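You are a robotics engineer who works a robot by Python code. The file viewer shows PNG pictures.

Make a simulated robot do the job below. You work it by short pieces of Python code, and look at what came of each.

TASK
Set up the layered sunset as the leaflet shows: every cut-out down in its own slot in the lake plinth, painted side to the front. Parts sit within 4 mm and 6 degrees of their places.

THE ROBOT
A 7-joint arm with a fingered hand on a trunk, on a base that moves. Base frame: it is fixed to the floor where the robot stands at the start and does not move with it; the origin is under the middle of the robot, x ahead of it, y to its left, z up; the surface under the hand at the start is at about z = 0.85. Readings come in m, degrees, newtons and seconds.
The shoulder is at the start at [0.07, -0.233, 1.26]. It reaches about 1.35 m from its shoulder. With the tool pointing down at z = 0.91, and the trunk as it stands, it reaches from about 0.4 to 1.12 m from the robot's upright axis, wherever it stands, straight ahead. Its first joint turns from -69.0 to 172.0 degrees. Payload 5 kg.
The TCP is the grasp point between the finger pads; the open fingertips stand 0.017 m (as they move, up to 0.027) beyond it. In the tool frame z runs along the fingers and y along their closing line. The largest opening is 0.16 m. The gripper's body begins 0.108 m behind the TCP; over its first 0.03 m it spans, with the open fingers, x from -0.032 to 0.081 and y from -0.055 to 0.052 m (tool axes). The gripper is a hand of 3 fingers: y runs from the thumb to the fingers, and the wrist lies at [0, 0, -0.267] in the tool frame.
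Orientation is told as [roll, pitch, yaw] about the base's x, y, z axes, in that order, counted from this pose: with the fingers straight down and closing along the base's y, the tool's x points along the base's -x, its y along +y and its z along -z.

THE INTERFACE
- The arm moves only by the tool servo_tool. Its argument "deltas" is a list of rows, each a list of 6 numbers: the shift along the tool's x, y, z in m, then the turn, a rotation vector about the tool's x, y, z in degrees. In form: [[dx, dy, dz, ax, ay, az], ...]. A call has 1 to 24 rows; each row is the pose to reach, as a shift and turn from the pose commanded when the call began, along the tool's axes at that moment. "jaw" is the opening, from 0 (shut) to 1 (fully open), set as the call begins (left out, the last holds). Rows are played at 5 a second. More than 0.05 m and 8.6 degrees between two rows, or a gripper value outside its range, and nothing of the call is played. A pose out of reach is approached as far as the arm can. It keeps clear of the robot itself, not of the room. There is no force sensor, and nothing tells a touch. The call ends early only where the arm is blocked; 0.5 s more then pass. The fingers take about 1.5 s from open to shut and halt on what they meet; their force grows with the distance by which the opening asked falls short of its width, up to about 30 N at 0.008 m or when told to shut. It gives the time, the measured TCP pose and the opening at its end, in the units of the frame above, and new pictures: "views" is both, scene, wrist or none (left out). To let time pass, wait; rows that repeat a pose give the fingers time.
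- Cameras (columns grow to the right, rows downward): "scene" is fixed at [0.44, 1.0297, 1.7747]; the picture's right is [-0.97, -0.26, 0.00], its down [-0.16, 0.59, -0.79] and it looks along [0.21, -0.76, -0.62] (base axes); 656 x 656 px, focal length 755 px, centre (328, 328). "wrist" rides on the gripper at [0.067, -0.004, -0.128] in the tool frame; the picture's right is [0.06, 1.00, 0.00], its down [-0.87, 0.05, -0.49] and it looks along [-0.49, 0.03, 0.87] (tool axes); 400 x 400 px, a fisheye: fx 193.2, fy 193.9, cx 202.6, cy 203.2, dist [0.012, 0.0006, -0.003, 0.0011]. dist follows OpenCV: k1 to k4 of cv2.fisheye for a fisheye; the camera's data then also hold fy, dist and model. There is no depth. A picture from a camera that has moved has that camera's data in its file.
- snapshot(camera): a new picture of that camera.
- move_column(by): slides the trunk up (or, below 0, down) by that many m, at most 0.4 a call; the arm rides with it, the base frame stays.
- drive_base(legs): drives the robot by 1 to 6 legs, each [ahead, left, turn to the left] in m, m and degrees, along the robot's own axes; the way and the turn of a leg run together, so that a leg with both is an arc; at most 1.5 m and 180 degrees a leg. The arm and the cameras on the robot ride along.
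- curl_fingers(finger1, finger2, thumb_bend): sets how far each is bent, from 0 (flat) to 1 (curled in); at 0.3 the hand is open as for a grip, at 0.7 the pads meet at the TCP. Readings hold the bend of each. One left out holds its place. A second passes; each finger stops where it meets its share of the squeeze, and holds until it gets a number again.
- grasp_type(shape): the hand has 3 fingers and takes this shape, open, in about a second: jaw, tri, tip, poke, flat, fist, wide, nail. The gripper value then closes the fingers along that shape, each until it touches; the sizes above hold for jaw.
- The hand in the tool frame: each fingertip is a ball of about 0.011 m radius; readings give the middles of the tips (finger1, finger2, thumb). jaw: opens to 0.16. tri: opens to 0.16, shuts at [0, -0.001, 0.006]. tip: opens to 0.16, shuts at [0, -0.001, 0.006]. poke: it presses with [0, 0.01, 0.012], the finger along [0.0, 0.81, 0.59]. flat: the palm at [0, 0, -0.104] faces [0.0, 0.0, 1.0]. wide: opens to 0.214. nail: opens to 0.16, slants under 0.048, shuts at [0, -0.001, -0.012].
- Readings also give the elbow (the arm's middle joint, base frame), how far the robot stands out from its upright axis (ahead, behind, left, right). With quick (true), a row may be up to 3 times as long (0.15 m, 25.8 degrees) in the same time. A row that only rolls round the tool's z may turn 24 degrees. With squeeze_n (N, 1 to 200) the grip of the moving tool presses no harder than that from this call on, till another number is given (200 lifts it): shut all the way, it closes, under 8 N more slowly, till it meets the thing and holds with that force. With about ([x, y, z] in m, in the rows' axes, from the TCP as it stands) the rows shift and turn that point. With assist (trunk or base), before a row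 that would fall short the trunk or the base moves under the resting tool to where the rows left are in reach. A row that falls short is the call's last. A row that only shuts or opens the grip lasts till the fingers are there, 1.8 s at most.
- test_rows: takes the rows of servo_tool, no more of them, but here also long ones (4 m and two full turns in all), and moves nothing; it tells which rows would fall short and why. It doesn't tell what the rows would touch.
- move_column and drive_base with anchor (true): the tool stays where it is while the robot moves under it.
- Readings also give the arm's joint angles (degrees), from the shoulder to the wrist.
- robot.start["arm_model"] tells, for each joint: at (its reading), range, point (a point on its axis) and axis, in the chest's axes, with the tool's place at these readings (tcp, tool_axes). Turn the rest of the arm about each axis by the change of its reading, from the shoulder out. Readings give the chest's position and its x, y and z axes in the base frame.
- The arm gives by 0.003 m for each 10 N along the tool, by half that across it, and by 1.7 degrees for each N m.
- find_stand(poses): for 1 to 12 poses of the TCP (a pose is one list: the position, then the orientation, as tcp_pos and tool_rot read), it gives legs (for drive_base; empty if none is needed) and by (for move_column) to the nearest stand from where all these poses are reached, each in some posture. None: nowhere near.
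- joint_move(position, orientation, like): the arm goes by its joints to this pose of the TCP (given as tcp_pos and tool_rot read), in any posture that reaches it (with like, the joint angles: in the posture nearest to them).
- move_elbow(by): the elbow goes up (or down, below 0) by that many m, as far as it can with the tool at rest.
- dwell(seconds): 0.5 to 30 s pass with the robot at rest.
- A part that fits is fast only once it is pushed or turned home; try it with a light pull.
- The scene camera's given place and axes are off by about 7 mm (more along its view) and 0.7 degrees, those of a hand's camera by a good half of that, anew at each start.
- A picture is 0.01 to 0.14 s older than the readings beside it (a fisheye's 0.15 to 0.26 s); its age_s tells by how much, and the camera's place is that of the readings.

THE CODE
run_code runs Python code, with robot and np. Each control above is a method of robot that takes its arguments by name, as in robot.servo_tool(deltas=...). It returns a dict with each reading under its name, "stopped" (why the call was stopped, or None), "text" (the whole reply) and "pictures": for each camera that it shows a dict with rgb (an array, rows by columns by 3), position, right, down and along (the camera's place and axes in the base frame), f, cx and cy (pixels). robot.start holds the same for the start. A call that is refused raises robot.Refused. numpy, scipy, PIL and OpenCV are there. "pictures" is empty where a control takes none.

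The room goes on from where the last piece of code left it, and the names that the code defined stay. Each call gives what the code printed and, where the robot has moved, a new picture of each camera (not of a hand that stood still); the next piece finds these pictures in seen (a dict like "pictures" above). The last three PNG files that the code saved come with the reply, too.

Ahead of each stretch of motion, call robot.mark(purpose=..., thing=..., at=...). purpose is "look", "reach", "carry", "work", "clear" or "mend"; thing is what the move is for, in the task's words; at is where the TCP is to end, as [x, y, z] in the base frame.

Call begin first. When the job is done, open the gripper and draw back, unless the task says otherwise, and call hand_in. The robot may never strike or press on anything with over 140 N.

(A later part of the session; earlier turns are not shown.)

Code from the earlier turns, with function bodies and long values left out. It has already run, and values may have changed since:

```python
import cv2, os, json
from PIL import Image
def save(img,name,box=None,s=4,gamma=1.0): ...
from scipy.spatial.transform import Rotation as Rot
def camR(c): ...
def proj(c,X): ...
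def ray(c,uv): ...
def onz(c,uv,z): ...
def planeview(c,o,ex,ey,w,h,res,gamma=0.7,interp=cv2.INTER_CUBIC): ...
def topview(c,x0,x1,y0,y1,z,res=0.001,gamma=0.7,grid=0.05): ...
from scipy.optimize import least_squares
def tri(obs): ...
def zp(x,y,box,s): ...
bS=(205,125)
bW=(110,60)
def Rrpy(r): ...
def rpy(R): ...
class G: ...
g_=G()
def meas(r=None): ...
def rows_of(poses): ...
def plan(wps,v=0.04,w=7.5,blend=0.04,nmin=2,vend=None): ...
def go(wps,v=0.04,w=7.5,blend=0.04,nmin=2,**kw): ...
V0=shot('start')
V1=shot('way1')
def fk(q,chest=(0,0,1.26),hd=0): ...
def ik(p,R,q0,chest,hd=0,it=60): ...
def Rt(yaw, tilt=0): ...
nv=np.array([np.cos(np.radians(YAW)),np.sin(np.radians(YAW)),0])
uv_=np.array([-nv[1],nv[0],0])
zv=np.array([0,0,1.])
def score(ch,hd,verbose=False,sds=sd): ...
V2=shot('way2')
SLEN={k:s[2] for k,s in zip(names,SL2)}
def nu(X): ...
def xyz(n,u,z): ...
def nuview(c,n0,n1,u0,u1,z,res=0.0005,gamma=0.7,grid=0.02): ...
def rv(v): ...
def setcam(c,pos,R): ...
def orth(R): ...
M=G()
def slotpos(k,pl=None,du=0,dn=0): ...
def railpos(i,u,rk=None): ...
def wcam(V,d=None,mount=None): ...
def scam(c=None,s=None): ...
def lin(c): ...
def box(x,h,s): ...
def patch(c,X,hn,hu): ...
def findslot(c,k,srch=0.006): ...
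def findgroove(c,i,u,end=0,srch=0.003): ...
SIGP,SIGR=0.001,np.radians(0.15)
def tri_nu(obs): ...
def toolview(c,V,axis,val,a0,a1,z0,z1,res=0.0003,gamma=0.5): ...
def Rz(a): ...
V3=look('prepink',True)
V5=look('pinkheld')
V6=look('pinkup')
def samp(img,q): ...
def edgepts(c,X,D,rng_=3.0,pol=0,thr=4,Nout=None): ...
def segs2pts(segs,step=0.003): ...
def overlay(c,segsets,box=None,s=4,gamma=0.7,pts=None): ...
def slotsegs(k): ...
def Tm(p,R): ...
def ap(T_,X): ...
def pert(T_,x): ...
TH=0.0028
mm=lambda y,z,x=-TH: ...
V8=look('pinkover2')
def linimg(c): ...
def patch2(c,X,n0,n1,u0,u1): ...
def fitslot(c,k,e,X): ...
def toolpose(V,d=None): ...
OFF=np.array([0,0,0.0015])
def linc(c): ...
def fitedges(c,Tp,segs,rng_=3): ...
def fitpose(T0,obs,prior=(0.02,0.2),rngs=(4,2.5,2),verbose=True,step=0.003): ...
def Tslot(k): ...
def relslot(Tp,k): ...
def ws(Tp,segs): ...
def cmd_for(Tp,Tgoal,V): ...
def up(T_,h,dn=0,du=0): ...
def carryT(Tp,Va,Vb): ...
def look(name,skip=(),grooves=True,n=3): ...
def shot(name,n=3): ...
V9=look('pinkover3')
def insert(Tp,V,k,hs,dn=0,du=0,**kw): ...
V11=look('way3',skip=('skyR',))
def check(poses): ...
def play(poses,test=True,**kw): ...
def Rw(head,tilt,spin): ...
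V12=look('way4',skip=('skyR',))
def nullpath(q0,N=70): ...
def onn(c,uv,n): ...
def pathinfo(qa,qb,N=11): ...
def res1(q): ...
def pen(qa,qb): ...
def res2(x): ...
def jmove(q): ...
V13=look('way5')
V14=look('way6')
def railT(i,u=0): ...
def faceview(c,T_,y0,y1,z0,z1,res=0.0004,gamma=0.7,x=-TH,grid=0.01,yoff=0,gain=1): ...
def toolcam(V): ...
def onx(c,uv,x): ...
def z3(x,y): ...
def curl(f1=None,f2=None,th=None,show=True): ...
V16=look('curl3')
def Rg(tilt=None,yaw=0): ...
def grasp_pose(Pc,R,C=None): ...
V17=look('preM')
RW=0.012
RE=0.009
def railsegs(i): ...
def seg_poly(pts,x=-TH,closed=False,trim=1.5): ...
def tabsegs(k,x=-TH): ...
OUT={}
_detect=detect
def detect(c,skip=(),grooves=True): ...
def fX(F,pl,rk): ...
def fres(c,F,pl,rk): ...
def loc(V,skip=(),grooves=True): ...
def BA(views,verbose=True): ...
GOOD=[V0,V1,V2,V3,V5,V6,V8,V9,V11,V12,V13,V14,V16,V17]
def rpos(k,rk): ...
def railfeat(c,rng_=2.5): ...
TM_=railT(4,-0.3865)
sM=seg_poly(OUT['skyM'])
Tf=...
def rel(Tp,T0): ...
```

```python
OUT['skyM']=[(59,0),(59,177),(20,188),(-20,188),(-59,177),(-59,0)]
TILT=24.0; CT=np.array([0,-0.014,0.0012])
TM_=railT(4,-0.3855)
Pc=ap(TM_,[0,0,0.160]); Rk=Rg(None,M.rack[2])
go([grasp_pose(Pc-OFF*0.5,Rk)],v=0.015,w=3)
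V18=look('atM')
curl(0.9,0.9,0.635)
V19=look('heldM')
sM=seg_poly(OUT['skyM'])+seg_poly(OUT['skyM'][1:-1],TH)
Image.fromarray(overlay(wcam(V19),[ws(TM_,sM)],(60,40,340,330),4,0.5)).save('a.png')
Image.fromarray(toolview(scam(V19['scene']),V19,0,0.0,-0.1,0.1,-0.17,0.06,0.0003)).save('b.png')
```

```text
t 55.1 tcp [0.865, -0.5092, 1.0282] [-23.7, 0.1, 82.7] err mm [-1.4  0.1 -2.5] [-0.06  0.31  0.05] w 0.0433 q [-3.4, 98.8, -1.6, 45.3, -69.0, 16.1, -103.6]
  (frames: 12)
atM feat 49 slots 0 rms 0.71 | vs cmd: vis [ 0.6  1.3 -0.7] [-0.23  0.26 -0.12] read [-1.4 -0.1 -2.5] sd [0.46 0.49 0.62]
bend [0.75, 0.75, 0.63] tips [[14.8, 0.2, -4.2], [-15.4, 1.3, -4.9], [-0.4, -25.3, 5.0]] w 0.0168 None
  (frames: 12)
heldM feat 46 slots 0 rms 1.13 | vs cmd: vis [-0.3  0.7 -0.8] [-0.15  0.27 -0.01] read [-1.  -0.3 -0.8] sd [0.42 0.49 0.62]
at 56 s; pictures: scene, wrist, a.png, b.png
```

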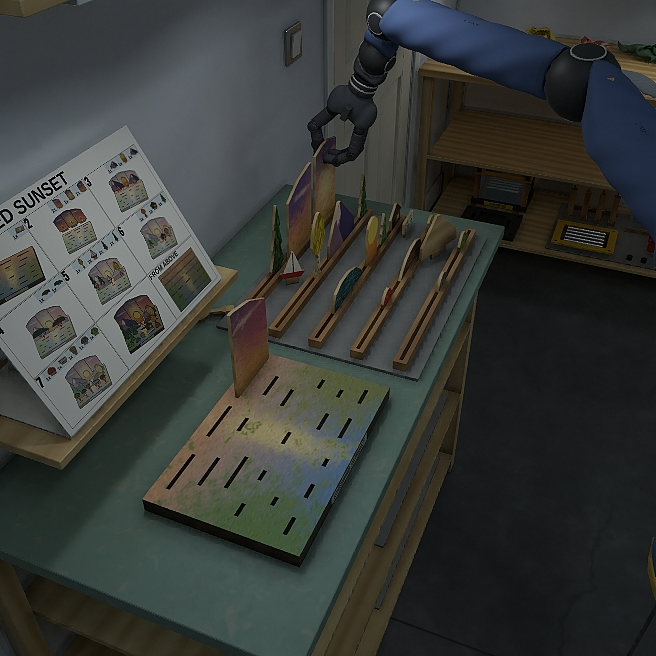

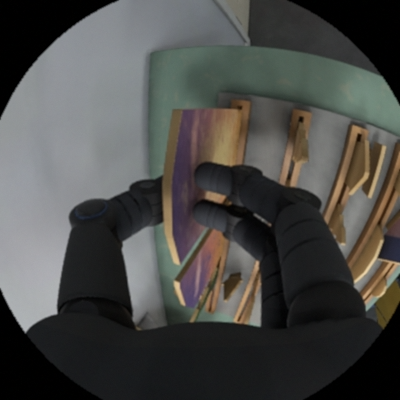

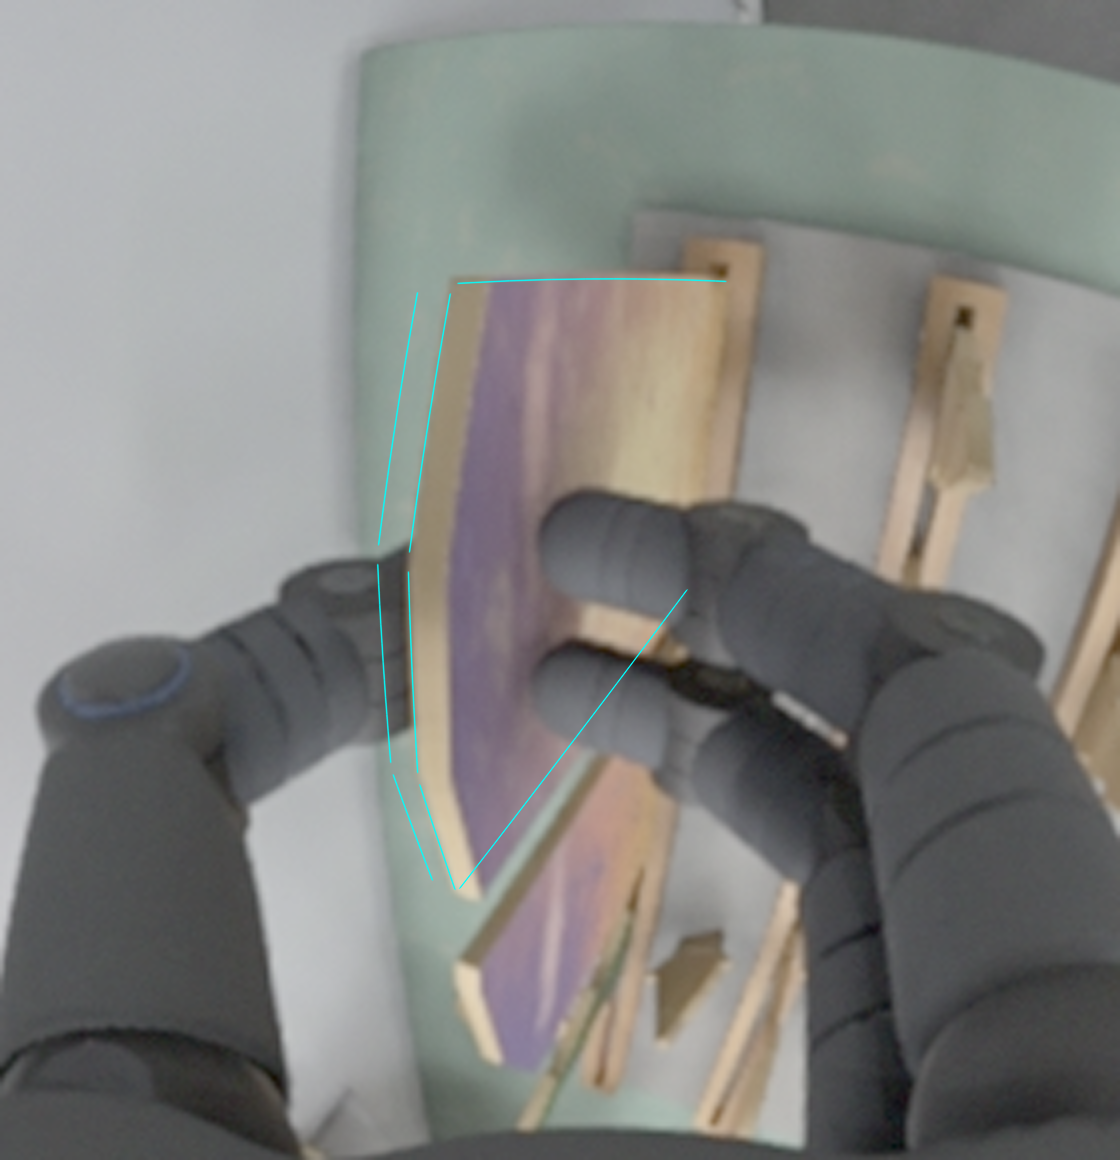

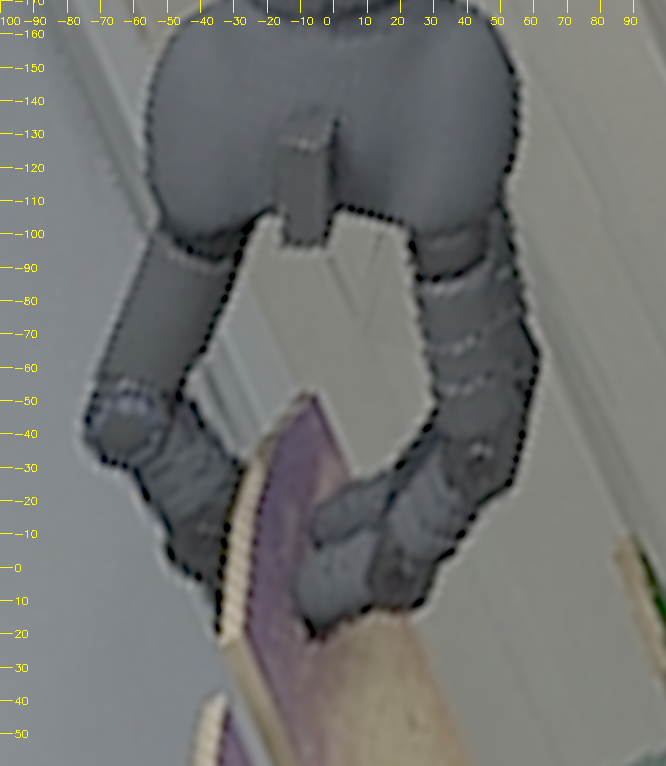

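```python
robot.mark(purpose='carry',thing='middle sky panel',at=(slotpos('skyM')+0.16*zv).tolist())
p0=g_.p.copy()
r=play([(p0+xyz(0.002,0,h),Rk) for h in(0.0005,0.004,0.012,0.024,0.036,0.044,0.048)]); print('bend',r['bend'],'tips',(np.array(r['fingertips'])*1e3).round(1).tolist())
V20=look('upM')
Tg=carryT(TM_,V19,V20)
sMf=seg_poly(OUT['skyM'][1:])+seg_poly(OUT['skyM'][1:-1],TH)
Image.fromarray(overlay(wcam(V20),[ws(Tg,sM+tabsegs('skyM'))],(60,40,340,330),4,0.5)).save('a.png')
Image.fromarray(overlay(scam(V20['scene']),[ws(Tg,sM+tabsegs('skyM'))],(270,80,400,240),6,0.5)).save('b.png')
```

```text
t 58.2 tcp [0.8693, -0.5084, 1.0782] [-23.6, -0.2, 82.6] err mm [ 0.9  1.1 -0.5] [ 0.25  0.37 -0.05] w 0.0143 q [-8.1, 103.0, -0.4, 43.5, -69.2, 21.8, -102.5]
bend [0.79, 0.8, 0.39] tips [[14.6, -6.4, -9.7], [-14.5, -7.6, -10.2], [-0.9, -27.1, 5.9]]
  (frames: 12)
upM feat 36 slots 0 rms 0.43 | vs cmd: vis [ 0.9  0.8 -1.7] [ 0.12  0.25 -0.06] read [ 0.7  1.2 -0.5] sd [0.55 0.52 0.96]
at 58 s; pictures: scene, wrist, a.png, b.png
```

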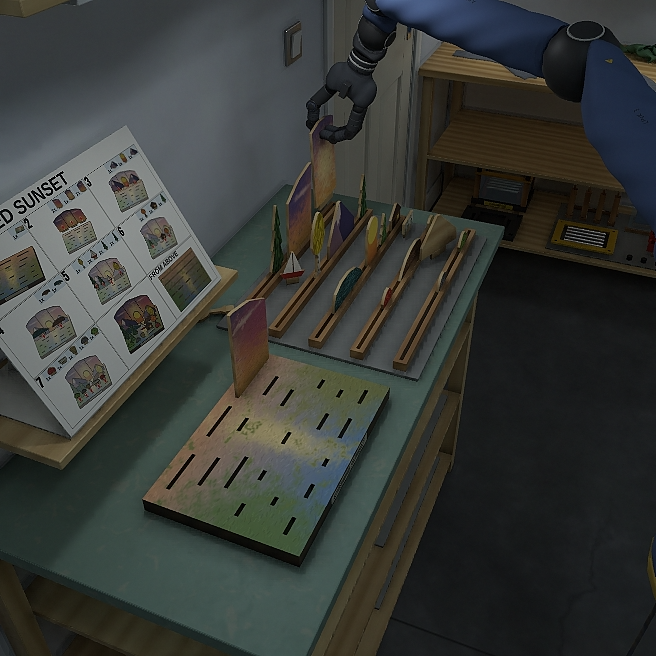

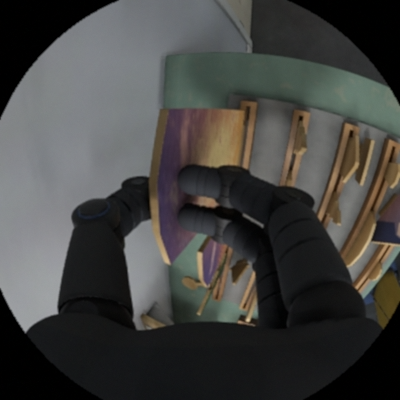

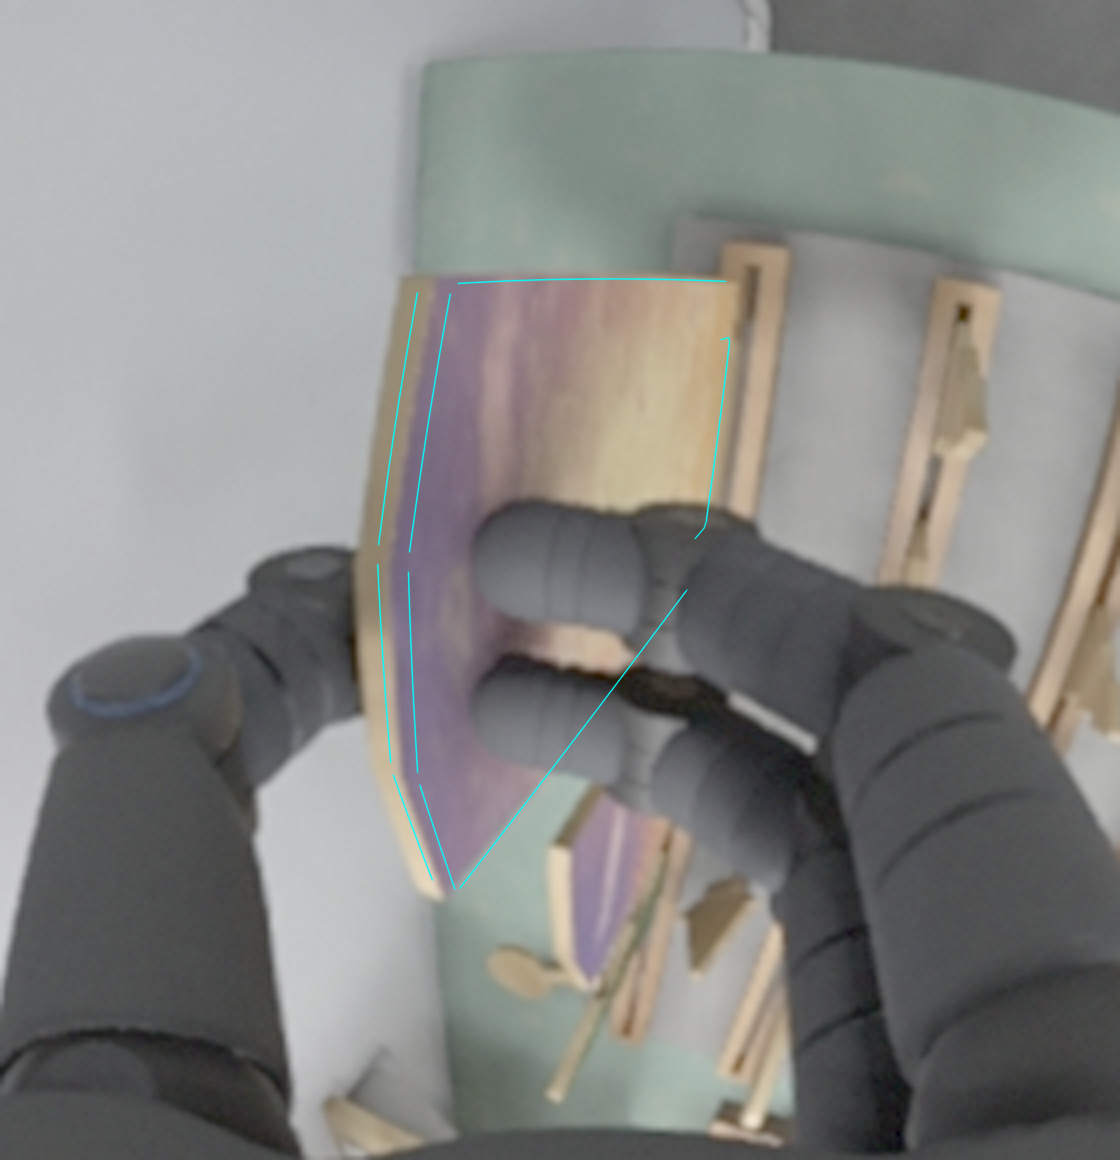

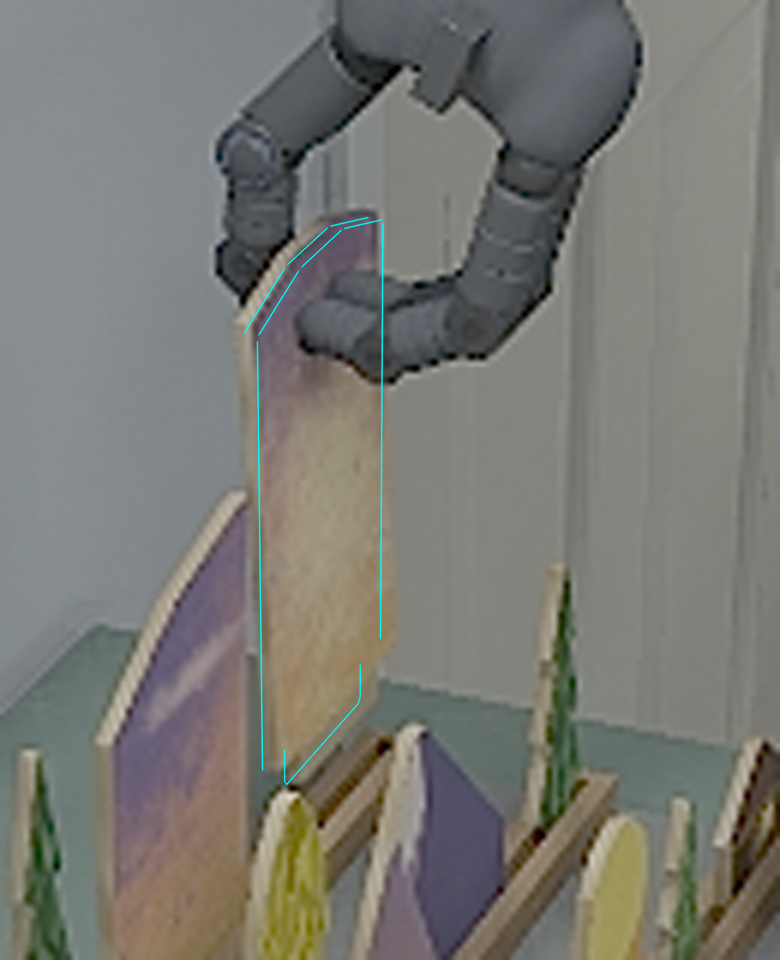

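```python
def vis_edges(out,c,Tp,skip=()):
    """front outline plus the back edges that this camera can see"""
    o=ap(np.linalg.inv(Tp),c['position'])*1e3; pts=np.array(out,float); segs=[]
    area=np.sum(pts[:,0]*np.roll(pts[:,1],-1)-np.roll(pts[:,0],-1)*pts[:,1])
    for i,(a,b) in enumerate(zip(pts[:-1],pts[1:])):
        if i in skip: continue
        d=(b-a)/np.linalg.norm(b-a); nrm=np.array([d[1],-d[0]])*np.sign(area)
        segs+=seg_poly([a,b],-TH)
        v=o-np.r_[0,(a+b)/2]
        if (v[1:]@nrm)/np.linalg.norm(v)>0.25: segs+=seg_poly([a,b],TH)
    return segs
def handmask(c,thr=None):
    I=c['rgb'].astype(float); mx=I.max(2); mn=I.min(2)
    m=(mx<(62 if c.get('model') else 58))&((mx-mn)<0.22*mx+3)&(I[...,2]>=I[...,0]-3)
    m=cv2.morphologyEx(m.astype(np.uint8),cv2.MORPH_OPEN,np.ones((3,3)))
    return cv2.dilate(m,np.ones((7,7) if c.get('model') else (3,3)))>0
def fitpose(T0,obs,prior=(0.02,0.2),rngs=(4,2.5,2),verbose=True,step=0.003,piv=0.0):
    x=np.zeros(6); pr=np.r_[[prior[0]]*3,[prior[1]]*3] if len(prior)==2 else np.array(prior)
    pv=ap(T0,[0,0,piv])
    def P_(x): R=rv(x[3:6]); return Tm(pv+x[:3]+R@(T0[:3,3]-pv),R@T0[:3,:3])
    masks=[handmask(o[0]) for o in obs]
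    for rg in rngs:
        Tc=P_(x); E=[]
        for (c,segs,sg),mk in zip(obs,masks):
            X,D=segs2pts(segs,step); q,n,ok=edgepts(linc(c),ap(Tc,X),D@Tc[:3,:3].T,rg if c.get('model') else min(rg,1.5),thr=0.4)
            qi=np.clip(q.round().astype(int),0,mk.shape[0]-1); ok&=~mk[qi[:,1],qi[:,0]]
            E.append((c,X[ok],q[ok],n[ok],sg))
        def f(x):
            Tc=P_(x); return np.concatenate([np.r_[T0[:3,:3].T@x[:3],T0[:3,:3].T@x[3:]]/pr]+[((proj(c,ap(Tc,X))-q)*n).sum(1)/sg for c,X,q,n,sg in E])
        def rho(z):
            r=np.stack([np.log1p(z),1/(1+z),-1/(1+z)**2]); r[0,:6]=z[:6]; r[1,:6]=1; r[2,:6]=0; return r
        s=least_squares(f,x,loss=rho,f_scale=1.0,x_scale=1e-3); x=s.x
    sd_=np.sqrt(np.diag(np.linalg.pinv(s.jac.T@s.jac)))
    if verbose: print('fit n',[len(e[1]) for e in E],'med',np.median(abs(s.fun[6:])).round(2),'shift',(T0[:3,:3].T@x[:3]*1e3).round(1),np.degrees(T0[:3,:3].T@x[3:]).round(2))
    return P_(x),E
def rotabout(T_,piv,rvec_deg,d=(0,0,0)):
    R=rv(np.radians(rvec_deg)); pv=np.array([0,0,piv]); return T_@Tm(pv-R@pv+np.array(d)*1e-3,R)
def show(V,Tp,out,k=None,extra=(),E=None,boxw=(110,50,330,300),names_='ab'):
    segs=seg_poly(out)+(tabsegs(k) if k else [])
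    a=overlay(wcam(V),[ws(Tp,vis_edges(out,wcam(V),Tp)+(tabsegs(k) if k else [])),list(extra)],boxw,4,0.5)
    sc=scam(V['scene']); pts=ap(Tp,np.array([mm(*p) for p in out]+[mm(0,-20)])); q=proj(sc,pts); ctr=(q.min(0)+q.max(0))/2; h=int(max(np.ptp(q[:,1])/2+12,35)); w=int(max(np.ptp(q[:,0])/2+15,h*0.7))
    bx=(max(0,int(ctr[0])-w),max(0,int(ctr[1])-h),int(ctr[0])+w,int(ctr[1])+h); s=a.shape[0]/(bx[3]-bx[1])
    b=overlay(sc,[ws(Tp,vis_edges(out,sc,Tp)+(tabsegs(k) if k else [])),list(extra)],bx,s,0.5)
    n=min(a.shape[0],b.shape[0]); Image.fromarray(np.hstack([a[:n],b[:n]])).save(names_[0]+'.png')
def fitpart(V,Tg,out,piv,prior=None,rngs=(4,3,2,1.5),extra=(),sw=0.4,ss=0.5):
    w,s=wcam(V),scam(V['scene'])
    return fitpose(Tg,[(w,vis_edges(out,w,Tg)+list(extra),sw),(s,vis_edges(out,s,Tg),ss)],prior=prior or [0.002,0.002,0.003,0.015,0.04,0.03],rngs=rngs,piv=piv)[0]
T20=fitpart(V20,rotabout(Tg,0.16,[0,2.5,0],(1,0,3)),OUT['skyM'],0.16,extra=[(mm(-57,0),mm(-41,0))])
show(V20,T20,OUT['skyM'],'skyM')
pe,Re=cmd_for(T20,up(Tslot('skyM'),0.028,-0.002,0.005),V20)
print(nu(pe),rpy(Re))
pl=plan([(xyz(0.905,-0.38,1.18),Rk),(xyz(0.78,-0.32,1.205),Rk),(xyz(0.755,-0.1,1.20),Rk),(xyz(0.76,0.22,1.13),Re),(pe+xyz(-0.01,0.008,0.03),Re),(pe,Re)],v=0.045,blend=0.03)
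print(len(pl),check(pl[1::2]+pl[-1:]))
```

```text
fit n [132, 168] med 0.62 shift [-0.9 -1.3  0.3] [ 0.5  -0.35 -0.09]
[0.80789004 0.32760617 1.05701092] [-26.12847105   0.77632971  82.45491471]
23 (True, 'every row is in reach')
at 58 s; pictures: scene, wrist, a.png
```

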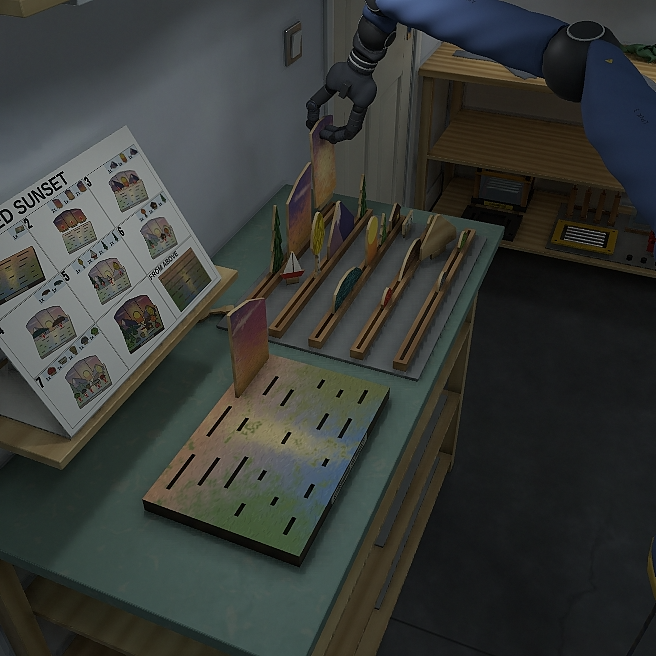

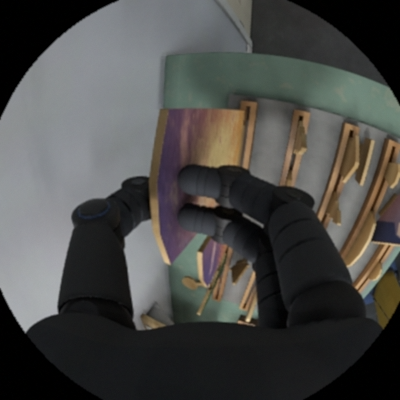

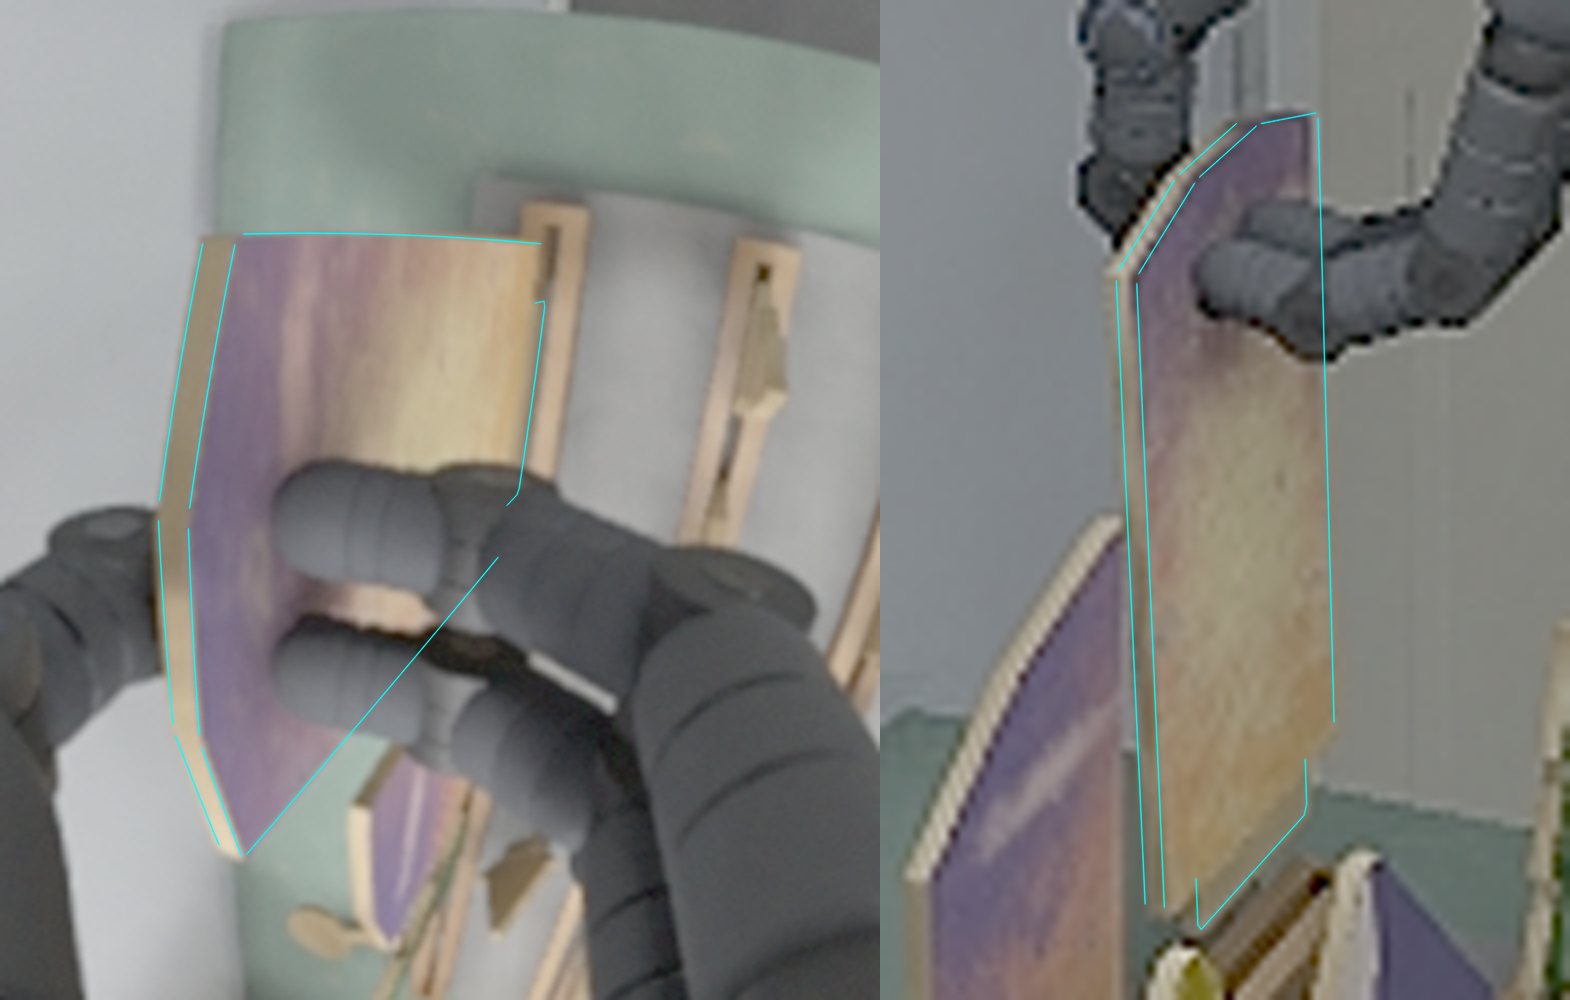

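```python
r=play(pl); print('bend',r['bend'],'tips',(np.array(r['fingertips'])*1e3).round(1).tolist())
V21=look('overM',skip=('skyR',))
T21=fitpart(V21,carryT(T20,V20,V21),OUT['skyM'],0.16,extra=[(mm(-57,0),mm(-41,0))])
print(relslot(T21,'skyM'))
show(V21,T21,OUT['skyM'],'skyM',slotsegs('skyM')+slotsegs('sun'))
```

```text
t 64.5 tcp [0.8453, 0.2124, 1.0571] [-26.0, 0.8, 82.7] err mm [-0.3  0.4  0.1] [-0.01  0.13  0.24] w 0.0143 q [-26.0, 128.9, 18.4, 121.8, -55.9, -3.8, -10.6]
bend [0.8, 0.8, 0.39] tips [[15.0, -7.8, -10.5], [-14.5, -7.6, -10.2], [-0.9, -27.1, 5.9]]
  (frames: 12)
overM feat 9 slots 9 rms 0.87 | vs cmd: vis [-1.5  1.8 -0.3] [-0.03  0.22  0.16] read [-0.4  0.4  0.1] sd [0.47 0.51 0.49]
fit n [135, 132] med 0.48 shift [0.8 0.3 1.1] [-0.16  1.11  0.1 ]
(array([-6.5 ,  5.53, 30.59]), array([-0.32,  1.07,  0.31]))
at 65 s; pictures: scene, wrist, a.png
```

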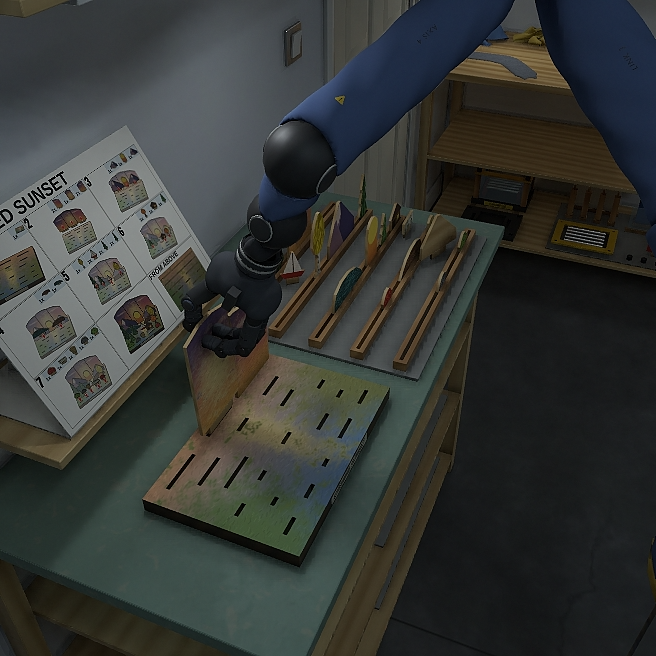

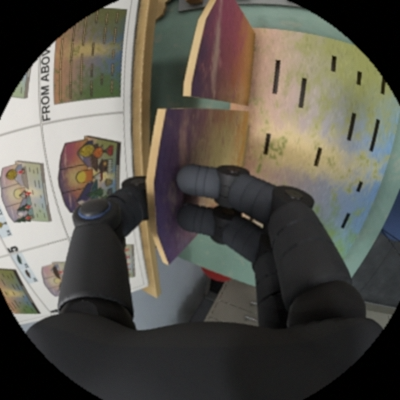

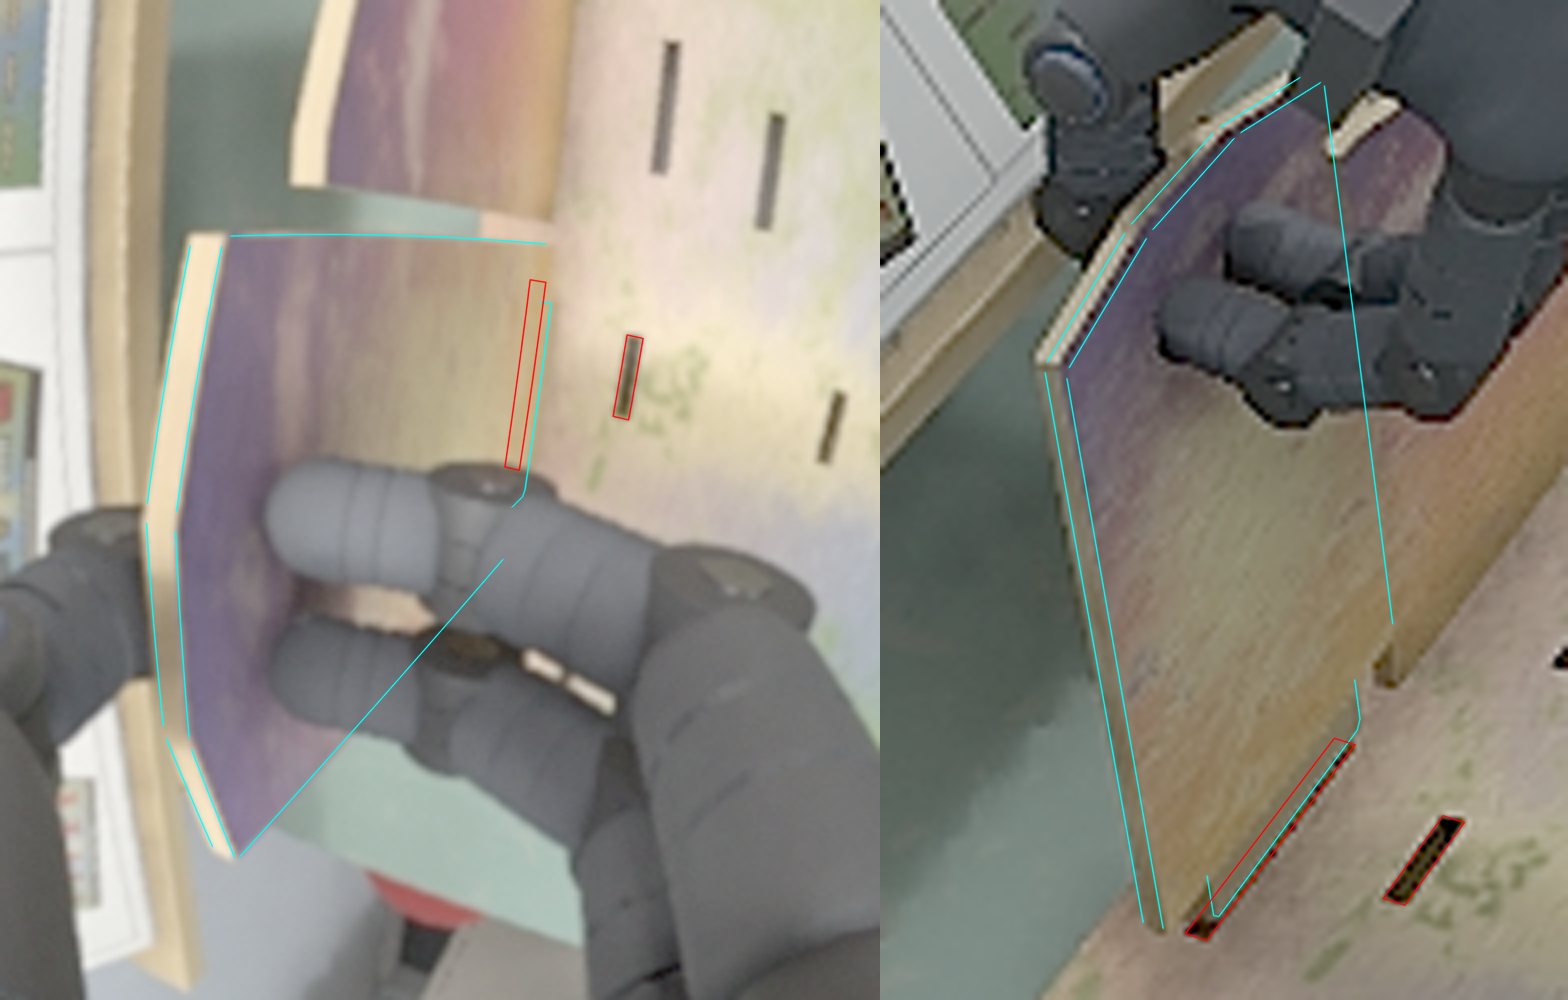

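```python
go([cmd_for(T21,up(Tslot('skyM'),0.020,0,0.0004),V21)],v=0.006,w=1)
V22=look('overM2',skip=('skyR',))
T22=fitpart(V22,carryT(T21,V21,V22),OUT['skyM'],0.16,extra=[(mm(-57,0),mm(-41,0))])
print(relslot(T22,'skyM'))
def showtab(V,Tp,out,k,name='a',clean=True):
    ims=[]
    for c,hw in((wcam(V),45),(scam(V['scene']),36)):
        q=proj(c,ap(Tp,[0,-0.01 if c.get('model') else 0.005,0])).astype(int); bx=(q[0]-hw,q[1]-hw,q[0]+hw,q[1]+hw); s=540/(2*hw)
        a=overlay(c,[ws(Tp,vis_edges(out,c,Tp)+tabsegs(k)+seg_poly([out[0],(SLEN[k]*500,0)])+seg_poly([out[-1],(-SLEN[k]*500,0)])),slotsegs(k)],bx,s,0.6); b=overlay(c,[],bx,s,0.6)
        ims.append(np.vstack([a,b]))
    Image.fromarray(np.hstack(ims)).save(name+'.png')
showtab(V22,T22,OUT['skyM'],'skyM')
```

```text
t 65.9 tcp [0.8476, 0.2057, 1.0466] [-27.1, 0.6, 82.3] err mm [-0.9  0.1  0.4] [-0.13  0.12  0.17] w 0.0143 q [-26.5, 128.1, 17.6, 122.2, -55.1, -6.4, -10.6]
  (frames: 12)
overM2 feat 9 slots 9 rms 0.79 | vs cmd: vis [-0.2  0.5 -0.7] [-0.17 -0.    0.12] read [-0.9 -0.1  0.4] sd [0.39 0.46 0.48]
fit n [126, 154] med 0.55 shift [ 0.3  0.6 -0.6] [0.1  1.03 0.07]
(array([-0.74, -0.47, 18.99]), array([-0.04,  0.81,  0.03]))
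at 66 s; pictures: scene, wrist, a.png
```

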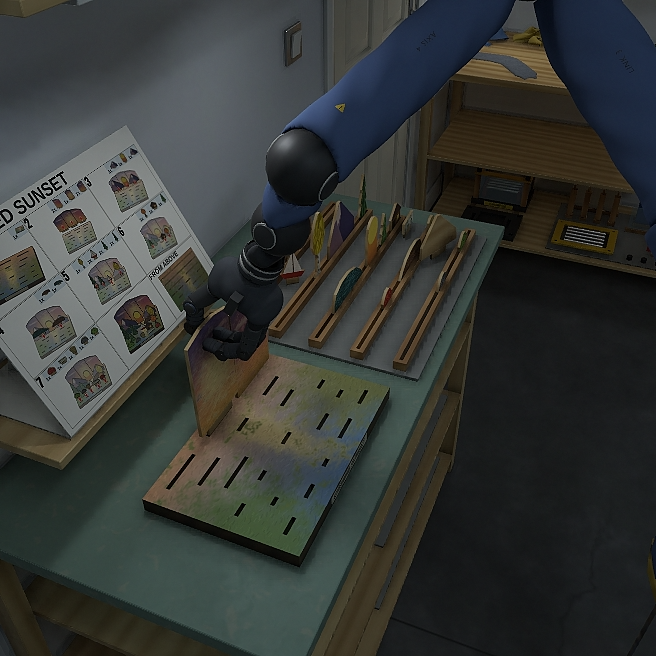

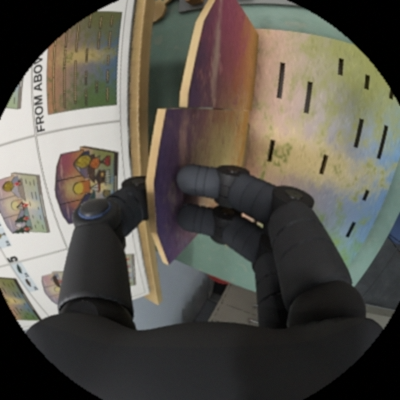

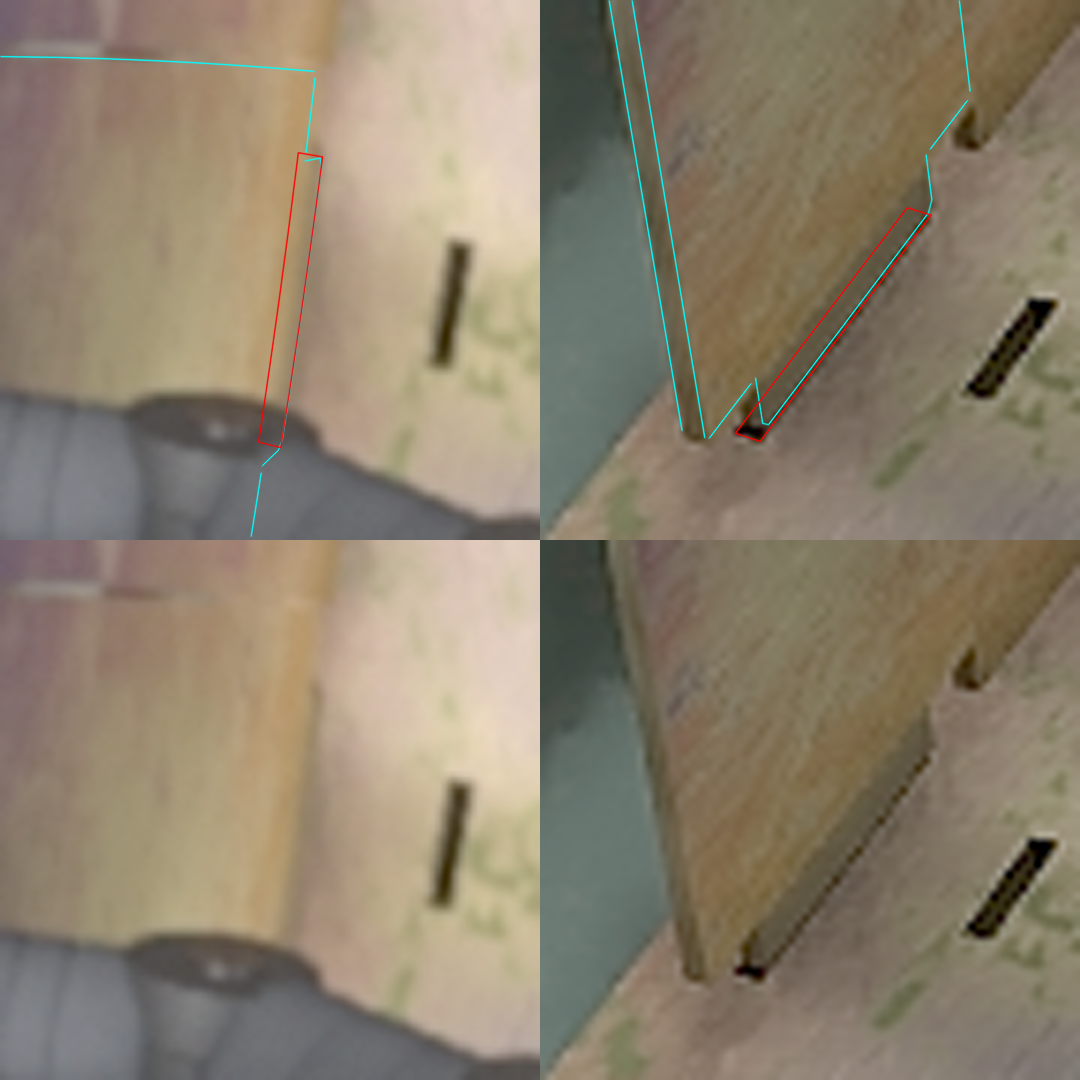

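```python
def segres(c,Tp,segs,rg=2,lin_=True):
    mk=handmask(c)
    for a,b in segs:
        X,D=segs2pts([(a,b)],0.002); Xw=ap(Tp,X); q,n,ok=edgepts(linc(c) if lin_ else c,Xw,D@Tp[:3,:3].T,rg,thr=0.4)
        qi=np.clip(q.round().astype(int),0,mk.shape[0]-1); ok&=~mk[qi[:,1],qi[:,0]]
        if ok.sum()<2: continue
        p=proj(c,Xw); d=((q-p)*n).sum(1)[ok]; J=np.array([((proj(c,Xw+1e-3*Tp[:3,j])-p)*n).sum(1)[ok].mean() for j in range(3)])
        print((a*1e3).round(0),(b*1e3).round(0),ok.sum(),'d px %.2f +- %.2f'%(np.median(d),d.std()),'px/mm',J.round(2))
S_=vis_edges(OUT['skyM'],wcam(V22),T22)+[(mm(-57,0),mm(-41,0)),(mm(-34,-16.3,-0.001),mm(10,-16.3,-0.001))]
print('wrist');segres(wcam(V22),T22,S_)
S2=[(mm(59,3),mm(59,50)),(mm(59,3,TH),mm(59,50,TH)),(mm(59,120),mm(59,170)),(mm(59,120,TH),mm(59,170,TH)),(mm(57,0),mm(41,0)),(mm(-41,0),mm(-57,0)),(mm(-38,-2),mm(-38,-13)),(mm(38,-2,TH),mm(38,-13,TH)),(mm(38,-2),mm(38,-13)),(mm(34,-16.3,-0.001),mm(-34,-16.3,-0.001))]
print('scene');segres(scam(V22['scene']),T22,S2,1.5,False)
print(np.abs(V21['wrist']['rgb'][110:260,145:250].astype(float)-V22['wrist']['rgb'][110:260,145:250]).mean())
Image.fromarray(np.hstack([cv2.resize(V['wrist']['rgb'][95:215,140:270],None,fx=5,fy=5,interpolation=cv2.INTER_CUBIC) for V in(V21,V22)])).save('a.png')
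```

```text
wrist
[-3. 59.  2.] [ -3.  59. 176.] 23 d px -0.24 +- 0.23 px/mm [ 0.95 -0.54  0.  ]
[ -3.  58. 177.] [ -3.  21. 188.] 18 d px 0.17 +- 0.17 px/mm [-0.78 -0.28 -1.02]
[  3.  58. 177.] [  3.  21. 188.] 18 d px -0.04 +- 0.15 px/mm [-0.73 -0.29 -1.03]
[ -3.  18. 188.] [ -3. -18. 188.] 18 d px 0.26 +- 0.29 px/mm [-1.18  0.   -1.07]
[  3.  18. 188.] [  3. -18. 188.] 6 d px -0.42 +- 0.17 px/mm [-1.09  0.   -1.07]
[ -3. -21. 188.] [ -3. -58. 177.] 18 d px 0.20 +- 0.15 px/mm [-1.37  0.3  -1.08]
[  3. -21. 188.] [  3. -58. 177.] 16 d px -0.09 +- 0.15 px/mm [-1.29  0.31 -1.09]
[ -3. -59. 176.] [ -3. -59.   2.] 65 d px -0.25 +- 0.70 px/mm [-0.06  1.09  0.  ]
[ -3. -57.   0.] [ -3. -41.   0.] 6 d px -0.61 +- 0.21 px/mm [0.71 0.   0.19]
[ -1. -34. -16.] [ -1.  10. -16.] 22 d px 0.84 +- 1.01 px/mm [0.65 0.   0.16]
scene
[-3. 59.  3.] [-3. 59. 50.] 23 d px 0.08 +- 0.17 px/mm [-0.51 -0.39 -0.  ]
[ 3. 59.  3.] [ 3. 59. 50.] 23 d px -0.02 +- 0.12 px/mm [-0.51 -0.39 -0.  ]
[ -3.  59. 120.] [ -3.  59. 170.] 13 d px 0.06 +- 0.21 px/mm [-0.54 -0.41 -0.  ]
[  3.  59. 120.] [  3.  59. 170.] 6 d px -0.57 +- 0.09 px/mm [-0.54 -0.42 -0.  ]
[-3. 57.  0.] [-3. 41.  0.] 3 d px 0.72 +- 0.11 px/mm [-0.53 -0.   -0.32]
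[ -3. -41.   0.] [ -3. -57.   0.] 7 d px 0.81 +- 0.26 px/mm [-0.5 -0.  -0.3]
[ -3. -38.  -2.] [ -3. -38. -13.] 5 d px -0.17 +- 0.05 px/mm [0.49 0.33 0.  ]
[ 3. 38. -2.] [  3.  38. -13.] 3 d px -0.30 +- 0.58 px/mm [0.5  0.37 0.  ]
[-3. 38. -2.] [ -3.  38. -13.] 5 d px 1.09 +- 0.66 px/mm [0.5  0.37 0.  ]
[ -1.  34. -16.] [ -1. -34. -16.] 11 d px 0.64 +- 0.04 px/mm [-0.52 -0.   -0.31]
7.90247619047619
at 66 s; pictures: a.png
```

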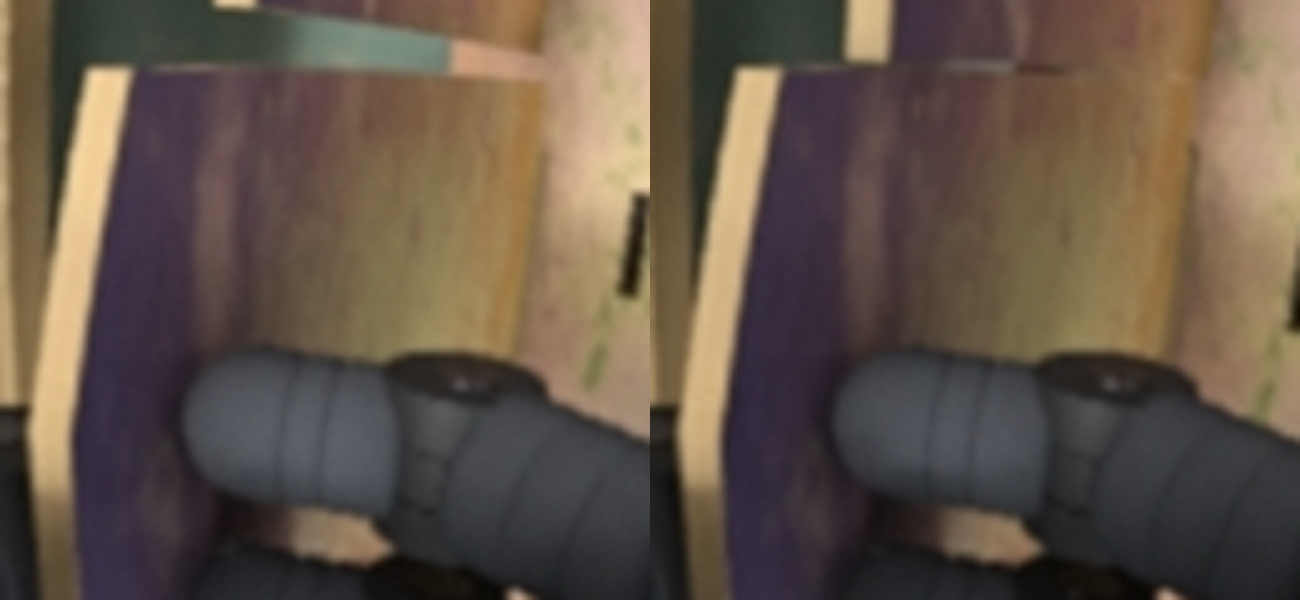

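```python
def shoulder(out,k):
    h=round(SLEN[k]*1e3/4)*2; s=[]
    if out[0][0]-h>5: s+=seg_poly([out[0],(h+1,0)])
    if -out[-1][0]-h>5: s+=seg_poly([(-h-1,0),out[-1]])
    return s
def fitpart(V,Tg,out,k,piv,prior=None,rngs=(4,3,2,1.5),sw=0.35,ss=0.35,tab=True,verbose=True,ret=False):
    w,s=wcam(V),scam(V['scene']); h=round(SLEN[k]*1e3/4)*2
    low=shoulder(out,k)*3 if tab else []
    tb=[(mm(-h,-2),mm(-h,-13)),(mm(h,-2,TH),mm(h,-13,TH))]*2 if tab else []
    Tp,E=fitpose(Tg,[(w,vis_edges(out,w,Tg)+low,sw),(s,vis_edges(out,s,Tg)+low+tb,ss)],prior=prior or [0.002,0.002,0.003,0.015,0.04,0.03],rngs=rngs,piv=piv,verbose=verbose)
    if ret: return Tp,[np.mean(np.log1p((((proj(c,ap(Tp,X))-q)*n).sum(1)/sg)**2)) for c,X,q,n,sg in E]
    return Tp
def taller(out,d): return [(y,z+d if z>0 else 0) for y,z in out]
for d in(0,1.5,3,4.5,6):
    for V,T_ in((V21,T21),(V22,T22)):
        Tp,cost=fitpart(V,up(T_,-d*1e-3),taller(OUT['skyM'],d),'skyM',0.16,rngs=(2,1.5,1.5),verbose=False,ret=True); print(d,V['name'],np.round(cost,3),relslot(Tp,'skyM'))
# depth of the mat under the rail top: the free-standing mountain's tab
print(tri_nu([(scam(),zp(1128,455,bS,4)),(wcam(V0),zp(192,88,bW,4))]))
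```

```text
0 overM [0.645 0.825] (array([-7.41,  5.72, 29.07]), array([-0.11,  1.82, -0.09]))
0 overM2 [0.727 0.772] (array([-1.39, -0.23, 18.12]), array([ 0.07,  1.28, -0.11]))
1.5 overM [0.898 0.903] (array([-6.95,  5.51, 28.3 ]), array([-0.29,  1.45,  0.03]))
1.5 overM2 [0.64  0.869] (array([-1.09, -0.42, 17.04]), array([-0.02,  1.05, -0.08]))
3 overM [0.587 0.829] (array([-6.48,  5.22, 27.53]), array([-0.55,  1.08,  0.18]))
3 overM2 [0.57  0.865] (array([-0.86, -0.55, 15.83]), array([-0.11,  0.88,  0.  ]))
4.5 overM [0.882 1.058] (array([-7.22,  5.61, 25.04]), array([-0.2 ,  1.58, -0.01]))
4.5 overM2 [0.571 0.839] (array([-0.46, -0.83, 14.67]), array([-0.2 ,  0.66, -0.03]))
6 overM [0.864 1.042] (array([-7.12,  5.53, 23.71]), array([-0.27,  1.49,  0.02]))
6 overM2 [0.452 0.914] (array([-0.31, -0.8 , 13.18]), array([-0.18,  0.6 ,  0.06]))
(array([ 564.3, -470.2,  852.6]), [[np.float64(-0.4), np.float64(0.0)], [np.float64(-0.0), np.float64(-0.4)]])
at 66 s; pictures: none, as the robot has not moved
```

```python
OUT['skyM']=taller(OUT['skyM'],4.5)
T22=fitpart(V22,up(T22,-0.0045),OUT['skyM'],'skyM',0.16,rngs=(2,1.5,1.5))
Tgoal=rotabout(Tslot('skyM'),0,[0,0.4,0])
play([cmd_for(T22,up(Tgoal,h,0.0003,0),V22) for h in(0.014,0.0115,0.008,0.004,0.001,-0.0005)])
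V23=look('inM',skip=('skyR','skyM'))
T23=fitpart(V23,carryT(T22,V22,V23),OUT['skyM'],'skyM',0.16,tab=False)
print(relslot(T23,'skyM'),g_.last['fingertips'])
showtab(V23,T23,OUT['skyM'],'skyM')
```

```text
fit n [135, 197] med 0.74 shift [-0.1  0.1  0.2] [-0.16 -0.15 -0.05]
t 67.7 tcp [0.8481, 0.2057, 1.0298] [-27.4, 0.3, 82.1] err mm [-0.5 -0.2 -1.2] [-0.04  0.06 -0.05] w 0.0143 q [-27.8, 127.7, 17.4, 122.4, -54.1, -8.1, -10.5]
  (frames: 12)
inM feat 7 slots 7 rms 0.65 | vs cmd: vis [ 0.5  0.3 -0.1] [-0.11 -0.05  0.03] read [-0.5 -0.3 -1.2] sd [0.4  0.41 0.45]
fit n [131, 157] med 0.59 shift [-0.1 -0.4  0. ] [0.22 0.16 0.07]
(array([0.54, 0.18, 0.16]), array([ 0.28,  0.52, -0.02])) [[0.015, -0.0078, -0.0105], [-0.0145, -0.0076, -0.0102], [-0.0009, -0.0271, 0.0059]]
at 68 s; pictures: scene, wrist, a.png
```

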